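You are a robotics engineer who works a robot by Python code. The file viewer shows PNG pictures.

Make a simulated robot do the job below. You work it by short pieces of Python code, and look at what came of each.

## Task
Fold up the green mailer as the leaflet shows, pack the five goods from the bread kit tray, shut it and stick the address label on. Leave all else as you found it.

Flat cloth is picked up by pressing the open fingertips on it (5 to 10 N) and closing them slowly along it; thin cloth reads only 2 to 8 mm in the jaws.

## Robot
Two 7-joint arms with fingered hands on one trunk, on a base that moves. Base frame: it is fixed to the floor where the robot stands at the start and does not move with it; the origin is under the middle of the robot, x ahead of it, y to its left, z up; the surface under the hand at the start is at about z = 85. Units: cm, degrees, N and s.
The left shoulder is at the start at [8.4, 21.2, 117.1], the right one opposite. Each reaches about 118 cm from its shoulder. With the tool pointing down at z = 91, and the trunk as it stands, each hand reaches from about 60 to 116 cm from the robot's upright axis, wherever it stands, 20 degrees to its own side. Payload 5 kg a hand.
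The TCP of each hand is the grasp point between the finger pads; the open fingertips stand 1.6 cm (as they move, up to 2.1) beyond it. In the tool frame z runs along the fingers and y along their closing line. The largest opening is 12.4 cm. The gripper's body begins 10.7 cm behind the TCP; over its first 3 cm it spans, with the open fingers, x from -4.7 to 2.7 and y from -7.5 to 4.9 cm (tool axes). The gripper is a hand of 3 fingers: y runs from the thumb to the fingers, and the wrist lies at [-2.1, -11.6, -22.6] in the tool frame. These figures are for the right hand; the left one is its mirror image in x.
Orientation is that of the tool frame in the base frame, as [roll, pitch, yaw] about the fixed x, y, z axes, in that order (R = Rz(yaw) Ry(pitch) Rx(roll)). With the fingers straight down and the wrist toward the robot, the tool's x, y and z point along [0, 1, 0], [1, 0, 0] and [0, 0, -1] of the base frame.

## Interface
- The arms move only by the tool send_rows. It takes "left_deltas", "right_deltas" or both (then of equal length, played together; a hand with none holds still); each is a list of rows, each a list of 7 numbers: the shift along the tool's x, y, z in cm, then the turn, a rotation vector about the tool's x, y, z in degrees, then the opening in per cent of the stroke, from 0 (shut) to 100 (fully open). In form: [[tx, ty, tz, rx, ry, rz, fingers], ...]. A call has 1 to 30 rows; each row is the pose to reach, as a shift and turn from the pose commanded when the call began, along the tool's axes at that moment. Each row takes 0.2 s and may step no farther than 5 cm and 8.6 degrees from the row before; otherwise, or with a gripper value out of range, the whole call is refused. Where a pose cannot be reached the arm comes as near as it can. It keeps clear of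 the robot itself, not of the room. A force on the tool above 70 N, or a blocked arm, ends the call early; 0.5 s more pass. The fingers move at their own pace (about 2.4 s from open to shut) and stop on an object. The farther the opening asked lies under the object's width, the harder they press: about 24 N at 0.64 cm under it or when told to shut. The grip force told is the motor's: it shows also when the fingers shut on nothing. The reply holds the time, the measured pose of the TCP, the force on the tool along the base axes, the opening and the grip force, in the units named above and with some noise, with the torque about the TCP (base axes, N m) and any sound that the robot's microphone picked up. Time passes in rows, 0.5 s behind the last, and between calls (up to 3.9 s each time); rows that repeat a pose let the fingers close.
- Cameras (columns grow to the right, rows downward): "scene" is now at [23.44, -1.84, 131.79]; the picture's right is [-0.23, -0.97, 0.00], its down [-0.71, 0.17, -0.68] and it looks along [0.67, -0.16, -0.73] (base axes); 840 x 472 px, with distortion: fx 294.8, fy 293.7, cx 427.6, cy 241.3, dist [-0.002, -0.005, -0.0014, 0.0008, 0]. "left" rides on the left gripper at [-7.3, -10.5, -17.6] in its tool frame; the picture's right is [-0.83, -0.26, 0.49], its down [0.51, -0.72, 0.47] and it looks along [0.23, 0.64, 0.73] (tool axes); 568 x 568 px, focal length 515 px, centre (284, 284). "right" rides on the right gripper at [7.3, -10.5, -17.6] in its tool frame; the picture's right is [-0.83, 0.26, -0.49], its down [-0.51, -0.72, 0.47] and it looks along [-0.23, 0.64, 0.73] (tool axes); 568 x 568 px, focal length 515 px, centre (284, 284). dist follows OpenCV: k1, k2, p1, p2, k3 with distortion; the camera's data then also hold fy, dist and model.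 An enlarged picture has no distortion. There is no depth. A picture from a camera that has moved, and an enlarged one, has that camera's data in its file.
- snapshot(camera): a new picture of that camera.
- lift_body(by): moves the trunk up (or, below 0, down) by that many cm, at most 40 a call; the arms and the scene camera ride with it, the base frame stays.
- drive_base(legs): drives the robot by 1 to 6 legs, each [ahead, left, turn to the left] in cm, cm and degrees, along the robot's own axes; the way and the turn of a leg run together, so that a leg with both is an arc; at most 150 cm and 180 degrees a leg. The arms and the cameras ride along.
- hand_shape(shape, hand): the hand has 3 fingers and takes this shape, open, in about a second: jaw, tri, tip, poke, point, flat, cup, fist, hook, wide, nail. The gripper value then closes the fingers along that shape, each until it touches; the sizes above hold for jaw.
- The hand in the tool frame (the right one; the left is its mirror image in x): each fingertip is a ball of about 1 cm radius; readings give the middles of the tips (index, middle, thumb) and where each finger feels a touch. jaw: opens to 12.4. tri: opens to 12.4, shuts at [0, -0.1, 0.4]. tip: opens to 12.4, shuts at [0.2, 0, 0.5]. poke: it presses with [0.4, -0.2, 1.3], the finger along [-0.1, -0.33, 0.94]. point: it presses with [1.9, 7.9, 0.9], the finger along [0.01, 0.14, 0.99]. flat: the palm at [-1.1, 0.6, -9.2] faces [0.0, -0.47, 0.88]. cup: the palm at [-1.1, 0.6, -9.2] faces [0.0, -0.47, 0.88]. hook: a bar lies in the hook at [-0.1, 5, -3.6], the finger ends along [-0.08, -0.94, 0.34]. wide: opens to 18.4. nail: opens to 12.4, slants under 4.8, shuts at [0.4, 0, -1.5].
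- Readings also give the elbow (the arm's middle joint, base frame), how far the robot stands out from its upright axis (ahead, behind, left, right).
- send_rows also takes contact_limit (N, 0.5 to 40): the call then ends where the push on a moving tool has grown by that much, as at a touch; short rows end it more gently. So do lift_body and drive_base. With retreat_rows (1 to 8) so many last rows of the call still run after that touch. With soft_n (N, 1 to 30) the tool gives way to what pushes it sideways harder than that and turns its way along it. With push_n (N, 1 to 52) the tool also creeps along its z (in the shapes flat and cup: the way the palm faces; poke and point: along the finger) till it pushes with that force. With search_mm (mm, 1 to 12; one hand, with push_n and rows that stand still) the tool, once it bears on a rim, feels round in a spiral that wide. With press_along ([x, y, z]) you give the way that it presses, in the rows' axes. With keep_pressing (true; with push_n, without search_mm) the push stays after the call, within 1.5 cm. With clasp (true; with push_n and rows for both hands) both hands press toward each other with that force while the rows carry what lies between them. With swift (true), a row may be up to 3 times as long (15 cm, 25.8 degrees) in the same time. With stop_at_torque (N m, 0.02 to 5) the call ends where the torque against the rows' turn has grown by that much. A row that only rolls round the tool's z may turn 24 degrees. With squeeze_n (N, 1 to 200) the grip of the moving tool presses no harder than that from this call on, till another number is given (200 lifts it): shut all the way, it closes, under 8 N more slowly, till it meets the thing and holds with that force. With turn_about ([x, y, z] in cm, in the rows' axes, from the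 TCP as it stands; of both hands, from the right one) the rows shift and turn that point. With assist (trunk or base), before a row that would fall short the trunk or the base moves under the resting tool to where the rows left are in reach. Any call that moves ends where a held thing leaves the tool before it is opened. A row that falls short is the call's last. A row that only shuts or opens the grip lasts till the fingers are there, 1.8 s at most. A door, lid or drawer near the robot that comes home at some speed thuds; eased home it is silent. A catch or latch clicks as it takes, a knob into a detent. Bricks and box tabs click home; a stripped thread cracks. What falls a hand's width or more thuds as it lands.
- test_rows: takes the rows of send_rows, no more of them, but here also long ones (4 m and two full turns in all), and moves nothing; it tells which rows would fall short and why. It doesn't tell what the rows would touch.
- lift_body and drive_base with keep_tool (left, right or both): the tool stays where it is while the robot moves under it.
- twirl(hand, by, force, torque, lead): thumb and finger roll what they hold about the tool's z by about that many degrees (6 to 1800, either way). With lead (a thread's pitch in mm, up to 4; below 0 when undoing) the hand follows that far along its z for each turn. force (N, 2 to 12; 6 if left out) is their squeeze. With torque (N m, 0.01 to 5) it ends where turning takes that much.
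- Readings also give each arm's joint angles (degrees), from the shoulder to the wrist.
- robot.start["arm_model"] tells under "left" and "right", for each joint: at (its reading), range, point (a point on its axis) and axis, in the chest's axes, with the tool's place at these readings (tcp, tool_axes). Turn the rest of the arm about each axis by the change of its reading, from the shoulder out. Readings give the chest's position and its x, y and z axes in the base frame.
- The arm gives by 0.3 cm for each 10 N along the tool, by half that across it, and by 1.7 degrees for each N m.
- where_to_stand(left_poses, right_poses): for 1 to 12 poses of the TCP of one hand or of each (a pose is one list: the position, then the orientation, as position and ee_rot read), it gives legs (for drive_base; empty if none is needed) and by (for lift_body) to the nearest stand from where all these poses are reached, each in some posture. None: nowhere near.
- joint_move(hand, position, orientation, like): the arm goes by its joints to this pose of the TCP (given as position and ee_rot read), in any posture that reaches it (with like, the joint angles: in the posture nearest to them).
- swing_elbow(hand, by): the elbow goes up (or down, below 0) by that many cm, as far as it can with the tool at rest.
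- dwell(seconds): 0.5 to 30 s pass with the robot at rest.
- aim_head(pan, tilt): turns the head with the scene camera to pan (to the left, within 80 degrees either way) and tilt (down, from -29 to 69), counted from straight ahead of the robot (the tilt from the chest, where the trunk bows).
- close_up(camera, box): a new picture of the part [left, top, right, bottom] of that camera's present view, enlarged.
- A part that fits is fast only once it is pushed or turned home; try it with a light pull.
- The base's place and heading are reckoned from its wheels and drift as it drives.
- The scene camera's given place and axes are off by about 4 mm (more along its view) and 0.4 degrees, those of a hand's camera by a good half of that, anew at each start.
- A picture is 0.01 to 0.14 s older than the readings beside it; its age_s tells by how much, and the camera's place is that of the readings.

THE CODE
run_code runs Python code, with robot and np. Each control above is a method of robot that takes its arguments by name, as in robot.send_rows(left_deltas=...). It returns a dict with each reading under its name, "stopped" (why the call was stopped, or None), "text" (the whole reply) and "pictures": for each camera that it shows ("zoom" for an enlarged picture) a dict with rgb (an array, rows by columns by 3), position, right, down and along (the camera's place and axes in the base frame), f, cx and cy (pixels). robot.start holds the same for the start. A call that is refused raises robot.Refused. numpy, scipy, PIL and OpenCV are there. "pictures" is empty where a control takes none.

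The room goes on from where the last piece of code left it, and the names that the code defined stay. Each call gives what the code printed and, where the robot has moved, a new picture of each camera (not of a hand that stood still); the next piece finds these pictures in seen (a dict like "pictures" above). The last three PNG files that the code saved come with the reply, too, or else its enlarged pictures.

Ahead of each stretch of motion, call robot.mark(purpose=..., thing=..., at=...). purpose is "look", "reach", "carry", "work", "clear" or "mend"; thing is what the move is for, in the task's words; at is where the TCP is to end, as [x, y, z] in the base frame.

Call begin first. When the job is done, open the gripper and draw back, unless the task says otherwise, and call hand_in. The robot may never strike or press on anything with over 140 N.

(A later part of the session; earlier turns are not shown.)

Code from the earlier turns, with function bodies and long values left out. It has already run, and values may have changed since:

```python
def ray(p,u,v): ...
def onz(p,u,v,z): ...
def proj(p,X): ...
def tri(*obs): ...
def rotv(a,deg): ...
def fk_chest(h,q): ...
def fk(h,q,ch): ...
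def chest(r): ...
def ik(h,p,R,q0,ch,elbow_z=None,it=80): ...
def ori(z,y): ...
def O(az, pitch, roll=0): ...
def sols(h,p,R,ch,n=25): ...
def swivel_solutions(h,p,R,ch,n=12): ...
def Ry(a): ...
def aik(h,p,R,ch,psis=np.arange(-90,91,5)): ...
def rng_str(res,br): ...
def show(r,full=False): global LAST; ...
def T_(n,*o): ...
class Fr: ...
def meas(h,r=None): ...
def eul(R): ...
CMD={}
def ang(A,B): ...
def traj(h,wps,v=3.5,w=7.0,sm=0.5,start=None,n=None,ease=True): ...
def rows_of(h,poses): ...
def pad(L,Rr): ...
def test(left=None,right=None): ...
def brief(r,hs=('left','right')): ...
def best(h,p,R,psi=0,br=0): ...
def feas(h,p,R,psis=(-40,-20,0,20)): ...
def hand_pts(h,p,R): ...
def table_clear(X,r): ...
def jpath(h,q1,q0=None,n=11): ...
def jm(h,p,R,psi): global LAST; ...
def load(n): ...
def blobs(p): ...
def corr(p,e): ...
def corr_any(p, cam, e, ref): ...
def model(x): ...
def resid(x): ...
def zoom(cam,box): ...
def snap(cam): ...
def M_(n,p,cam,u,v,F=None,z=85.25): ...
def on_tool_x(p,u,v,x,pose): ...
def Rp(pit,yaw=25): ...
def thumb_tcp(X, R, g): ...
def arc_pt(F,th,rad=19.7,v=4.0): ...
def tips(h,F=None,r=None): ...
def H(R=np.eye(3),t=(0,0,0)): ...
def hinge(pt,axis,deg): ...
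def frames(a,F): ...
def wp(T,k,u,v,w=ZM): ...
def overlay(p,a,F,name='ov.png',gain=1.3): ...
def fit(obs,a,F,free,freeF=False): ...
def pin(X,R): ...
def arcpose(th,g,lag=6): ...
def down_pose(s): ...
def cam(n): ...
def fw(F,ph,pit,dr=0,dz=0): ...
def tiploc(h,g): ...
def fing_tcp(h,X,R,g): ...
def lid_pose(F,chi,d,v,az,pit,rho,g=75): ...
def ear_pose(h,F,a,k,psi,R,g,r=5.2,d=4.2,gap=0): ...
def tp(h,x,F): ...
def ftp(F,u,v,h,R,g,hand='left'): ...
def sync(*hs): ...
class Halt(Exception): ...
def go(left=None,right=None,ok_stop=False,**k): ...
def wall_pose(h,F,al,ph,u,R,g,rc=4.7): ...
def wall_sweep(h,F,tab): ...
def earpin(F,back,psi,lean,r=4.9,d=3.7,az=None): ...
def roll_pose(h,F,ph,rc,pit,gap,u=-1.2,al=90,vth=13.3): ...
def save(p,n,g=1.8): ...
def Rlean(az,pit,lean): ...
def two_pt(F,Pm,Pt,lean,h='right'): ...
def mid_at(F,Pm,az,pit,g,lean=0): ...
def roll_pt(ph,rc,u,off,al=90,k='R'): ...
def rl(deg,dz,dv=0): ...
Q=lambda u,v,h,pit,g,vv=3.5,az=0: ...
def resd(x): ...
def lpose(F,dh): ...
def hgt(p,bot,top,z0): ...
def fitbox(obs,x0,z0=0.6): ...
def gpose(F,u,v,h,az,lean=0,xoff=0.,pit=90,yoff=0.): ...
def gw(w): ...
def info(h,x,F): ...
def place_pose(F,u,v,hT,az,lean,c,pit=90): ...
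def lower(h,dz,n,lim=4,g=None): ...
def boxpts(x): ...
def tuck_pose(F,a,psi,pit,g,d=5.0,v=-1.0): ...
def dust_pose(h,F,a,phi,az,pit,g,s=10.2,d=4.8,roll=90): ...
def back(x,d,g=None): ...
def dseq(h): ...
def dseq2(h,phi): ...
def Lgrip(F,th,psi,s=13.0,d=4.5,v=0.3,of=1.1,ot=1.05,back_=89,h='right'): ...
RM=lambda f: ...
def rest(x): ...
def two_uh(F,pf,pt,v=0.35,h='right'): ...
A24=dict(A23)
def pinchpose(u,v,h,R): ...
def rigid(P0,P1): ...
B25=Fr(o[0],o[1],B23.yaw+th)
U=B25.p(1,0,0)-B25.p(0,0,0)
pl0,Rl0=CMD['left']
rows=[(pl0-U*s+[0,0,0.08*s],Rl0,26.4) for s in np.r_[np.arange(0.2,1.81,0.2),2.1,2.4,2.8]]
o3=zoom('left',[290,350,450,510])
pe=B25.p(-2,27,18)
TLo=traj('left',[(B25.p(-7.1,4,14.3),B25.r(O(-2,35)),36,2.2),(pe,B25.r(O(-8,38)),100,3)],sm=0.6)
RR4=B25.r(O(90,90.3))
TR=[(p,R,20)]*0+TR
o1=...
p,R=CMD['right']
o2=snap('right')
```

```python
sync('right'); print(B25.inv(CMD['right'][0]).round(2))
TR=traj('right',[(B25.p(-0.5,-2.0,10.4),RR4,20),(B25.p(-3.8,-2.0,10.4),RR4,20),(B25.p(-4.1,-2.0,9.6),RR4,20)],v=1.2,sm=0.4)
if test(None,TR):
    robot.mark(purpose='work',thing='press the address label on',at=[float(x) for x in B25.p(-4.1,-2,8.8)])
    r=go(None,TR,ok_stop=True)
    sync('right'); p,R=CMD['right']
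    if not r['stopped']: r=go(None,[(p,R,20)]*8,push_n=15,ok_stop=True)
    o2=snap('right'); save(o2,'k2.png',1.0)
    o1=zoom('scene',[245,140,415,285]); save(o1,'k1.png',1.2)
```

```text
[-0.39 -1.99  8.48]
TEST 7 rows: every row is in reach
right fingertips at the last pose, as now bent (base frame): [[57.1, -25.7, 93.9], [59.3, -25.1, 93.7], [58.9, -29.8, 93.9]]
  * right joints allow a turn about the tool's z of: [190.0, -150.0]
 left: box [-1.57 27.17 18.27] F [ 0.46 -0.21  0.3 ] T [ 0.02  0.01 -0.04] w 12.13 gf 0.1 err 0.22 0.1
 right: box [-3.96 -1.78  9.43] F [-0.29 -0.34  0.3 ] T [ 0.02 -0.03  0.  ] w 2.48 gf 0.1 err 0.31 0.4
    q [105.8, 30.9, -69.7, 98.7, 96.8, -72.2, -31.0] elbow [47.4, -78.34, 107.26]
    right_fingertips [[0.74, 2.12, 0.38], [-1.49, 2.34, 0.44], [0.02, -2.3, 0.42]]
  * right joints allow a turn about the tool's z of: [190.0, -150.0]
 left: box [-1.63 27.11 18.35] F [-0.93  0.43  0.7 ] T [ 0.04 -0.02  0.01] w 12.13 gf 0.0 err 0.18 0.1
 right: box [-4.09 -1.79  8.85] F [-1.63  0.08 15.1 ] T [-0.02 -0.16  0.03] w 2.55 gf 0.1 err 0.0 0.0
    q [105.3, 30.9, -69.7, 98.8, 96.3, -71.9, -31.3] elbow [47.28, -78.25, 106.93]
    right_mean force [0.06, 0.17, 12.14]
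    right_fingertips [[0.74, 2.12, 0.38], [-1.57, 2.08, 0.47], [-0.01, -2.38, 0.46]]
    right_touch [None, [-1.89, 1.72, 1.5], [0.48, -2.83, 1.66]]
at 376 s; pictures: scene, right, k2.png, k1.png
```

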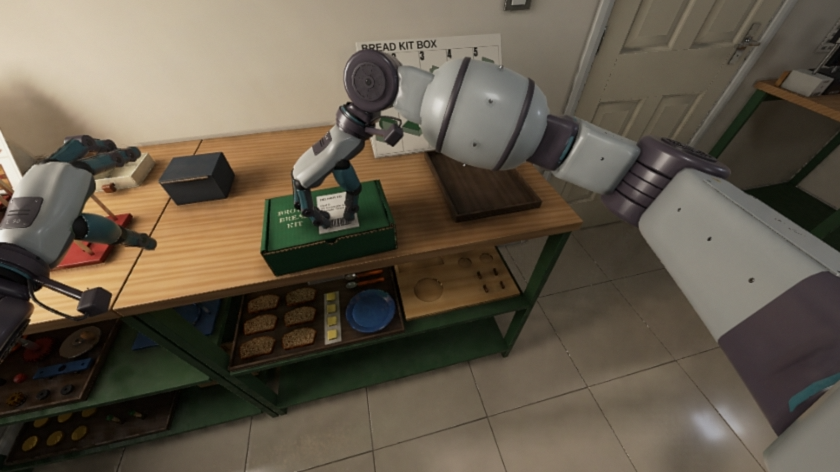

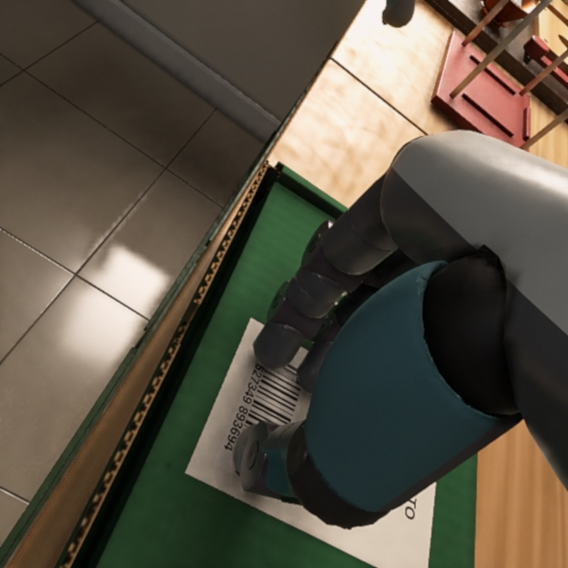

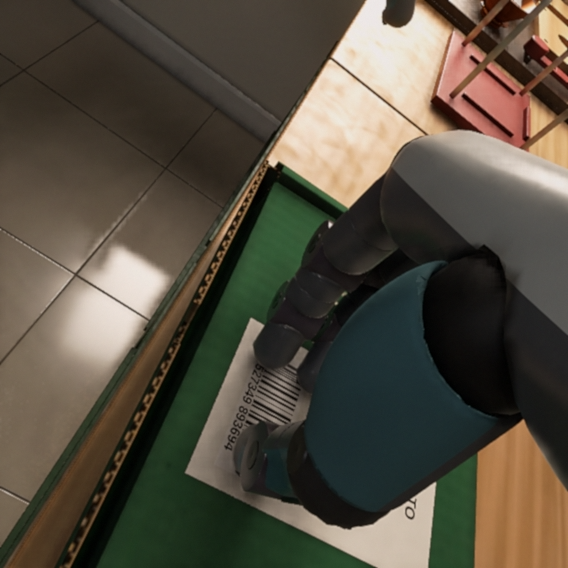

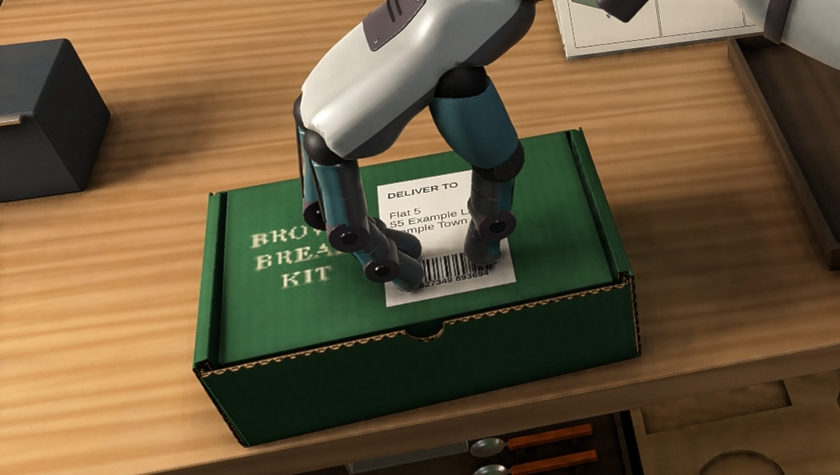

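```python
sync('right')
pr_=B25.p(0,-22,20)
TR=traj('right',[(B25.p(-4.0,-2.2,12.5),RR4,22,1.6),(B25.p(-2.5,-9,17),B25.r(O(86,82)),55,2.5),(pr_,B25.r(O(80,72)),100,2.5)],sm=0.6)
if test(None,TR):
    robot.mark(purpose='clear',thing='mailer',at=[float(x) for x in pr_])
    r=go(None,TR,ok_stop=True)
    f1=zoom('scene',[250,170,410,280]); save(f1,'k1.png',1.2)
    f2=snap('right'); save(f2,'k2.png',1.2)
```

```text
TEST 15 rows: every row is in reach
right fingertips at the last pose, as now bent (base frame): [[66.2, -44.1, 105.1], [68.5, -43.9, 105.0], [67.2, -48.3, 103.7]]
  * right joints allow a turn about the tool's z of: [200.0, -130.0]
 left: box [-1.48 27.25 18.13] F [0.04 0.61 0.5 ] T [-0.03 -0.01 -0.02] w 12.13 gf 0.0 err 0.34 0.2
 right: box [  0.18 -22.    19.84] F [0.14 1.   0.3 ] T [-0.02 -0.03  0.  ] w 8.24 gf 0.0 err 0.24 0.5
    q [100.2, 49.3, -53.0, 94.9, 115.1, -71.0, -44.5] elbow [40.06, -92.13, 107.73]
    right_fingertips [[0.89, 5.09, 0.5], [-1.6, 5.14, 0.45], [-0.08, -5.3, 0.42]]
at 380 s; pictures: scene, right, k1.png, k2.png
```

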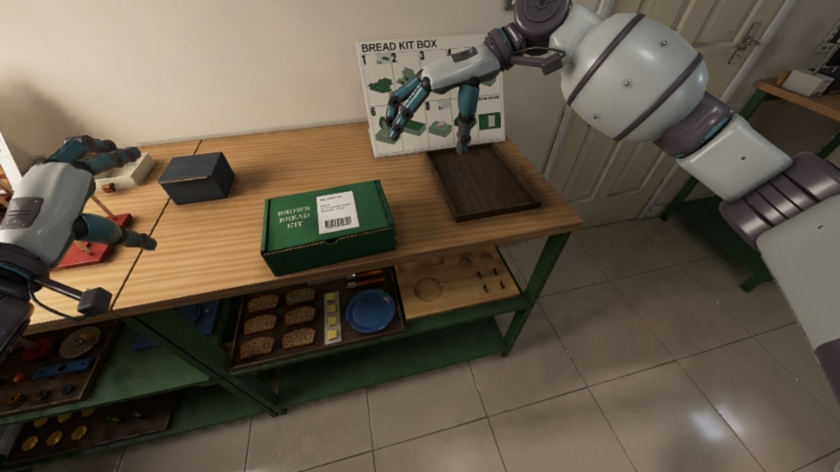

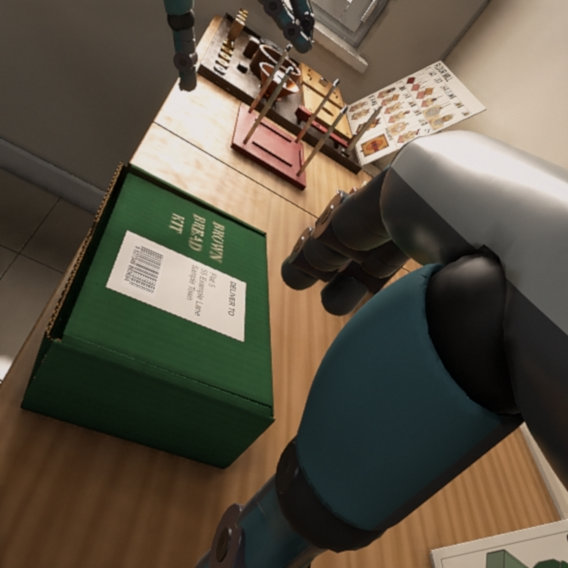

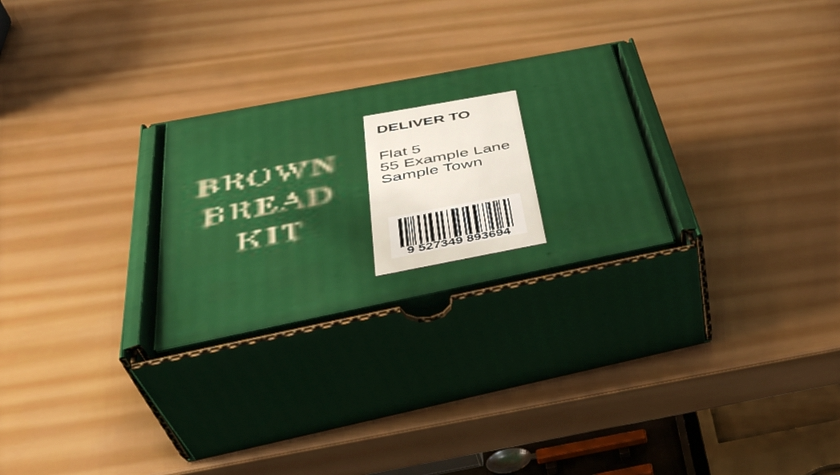

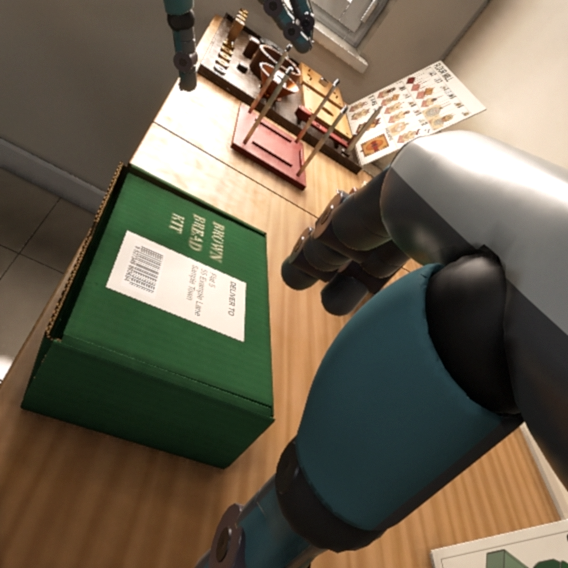

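```python
f3=zoom('right',[90,205,260,375]); save(f3,'k1.png',1.0)
f4=zoom('scene',[305,183,375,243]); save(f4,'k2.png',1.3)
for nm,a,b in [('far-left',(363,116),(246,283)),('far-right',(516,90),(244,342)),('near-right',(546,242),(106,286)),('near-left',(375,276),(128,231))]:
    X,e=tri((f1,*a),(f2,*b)); print(nm,B25.inv(X).round(2),np.round(e,2))
for nm,a,b in [('lid FL',(157,349),(129,172)),('lid BL',(166,122),(265,236))]:
    X,e=tri((f1,*a),(f2,*b)); print(nm,B25.inv(X).round(2),np.round(e,2))
f5=zoom('right',[0,130,300,480]); save(f5,'k3.png',2.0)
```

```text
far-left [5.42 1.72 7.43] [0.01 0.01]
far-right [ 5.34 -5.92  7.38] [0. 0.]
near-right [-6.16 -5.7   7.12] [0.02 0.02]
near-left [-5.95  1.93  7.04] [0. 0.]
lid FL [-7.65 10.98  7.08] [0.03 0.03]
lid BL [ 7.62 11.06  7.6 ] [0. 0.]
at 380 s; pictures: k1.png, k2.png, k3.png
```

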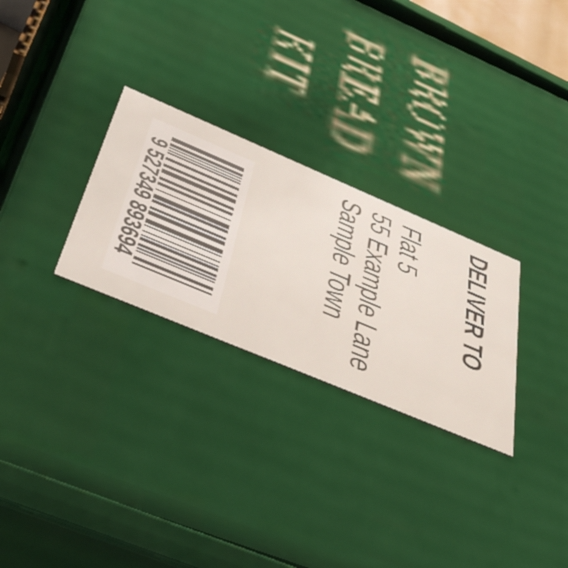

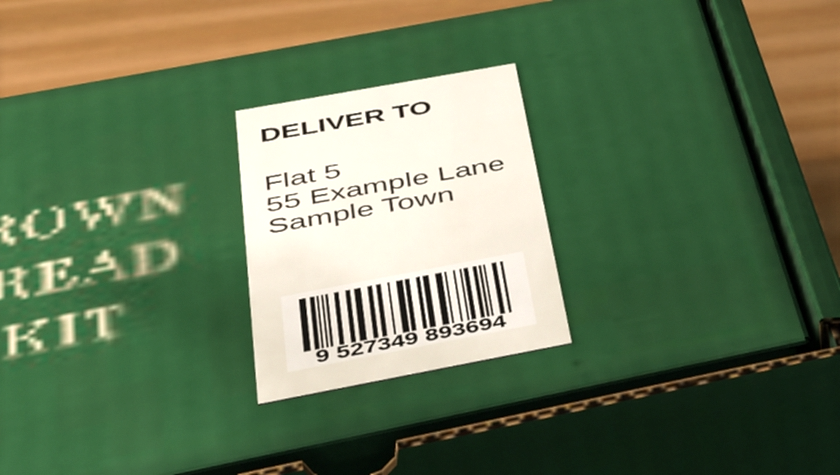

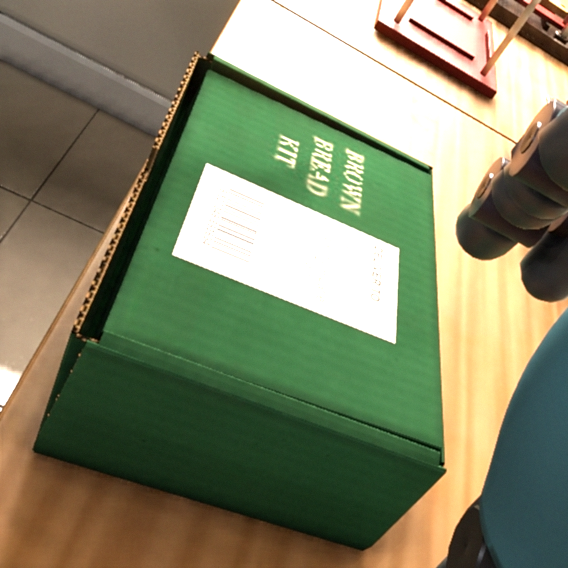

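Request:
hand_in()

```text
Handed in.
```

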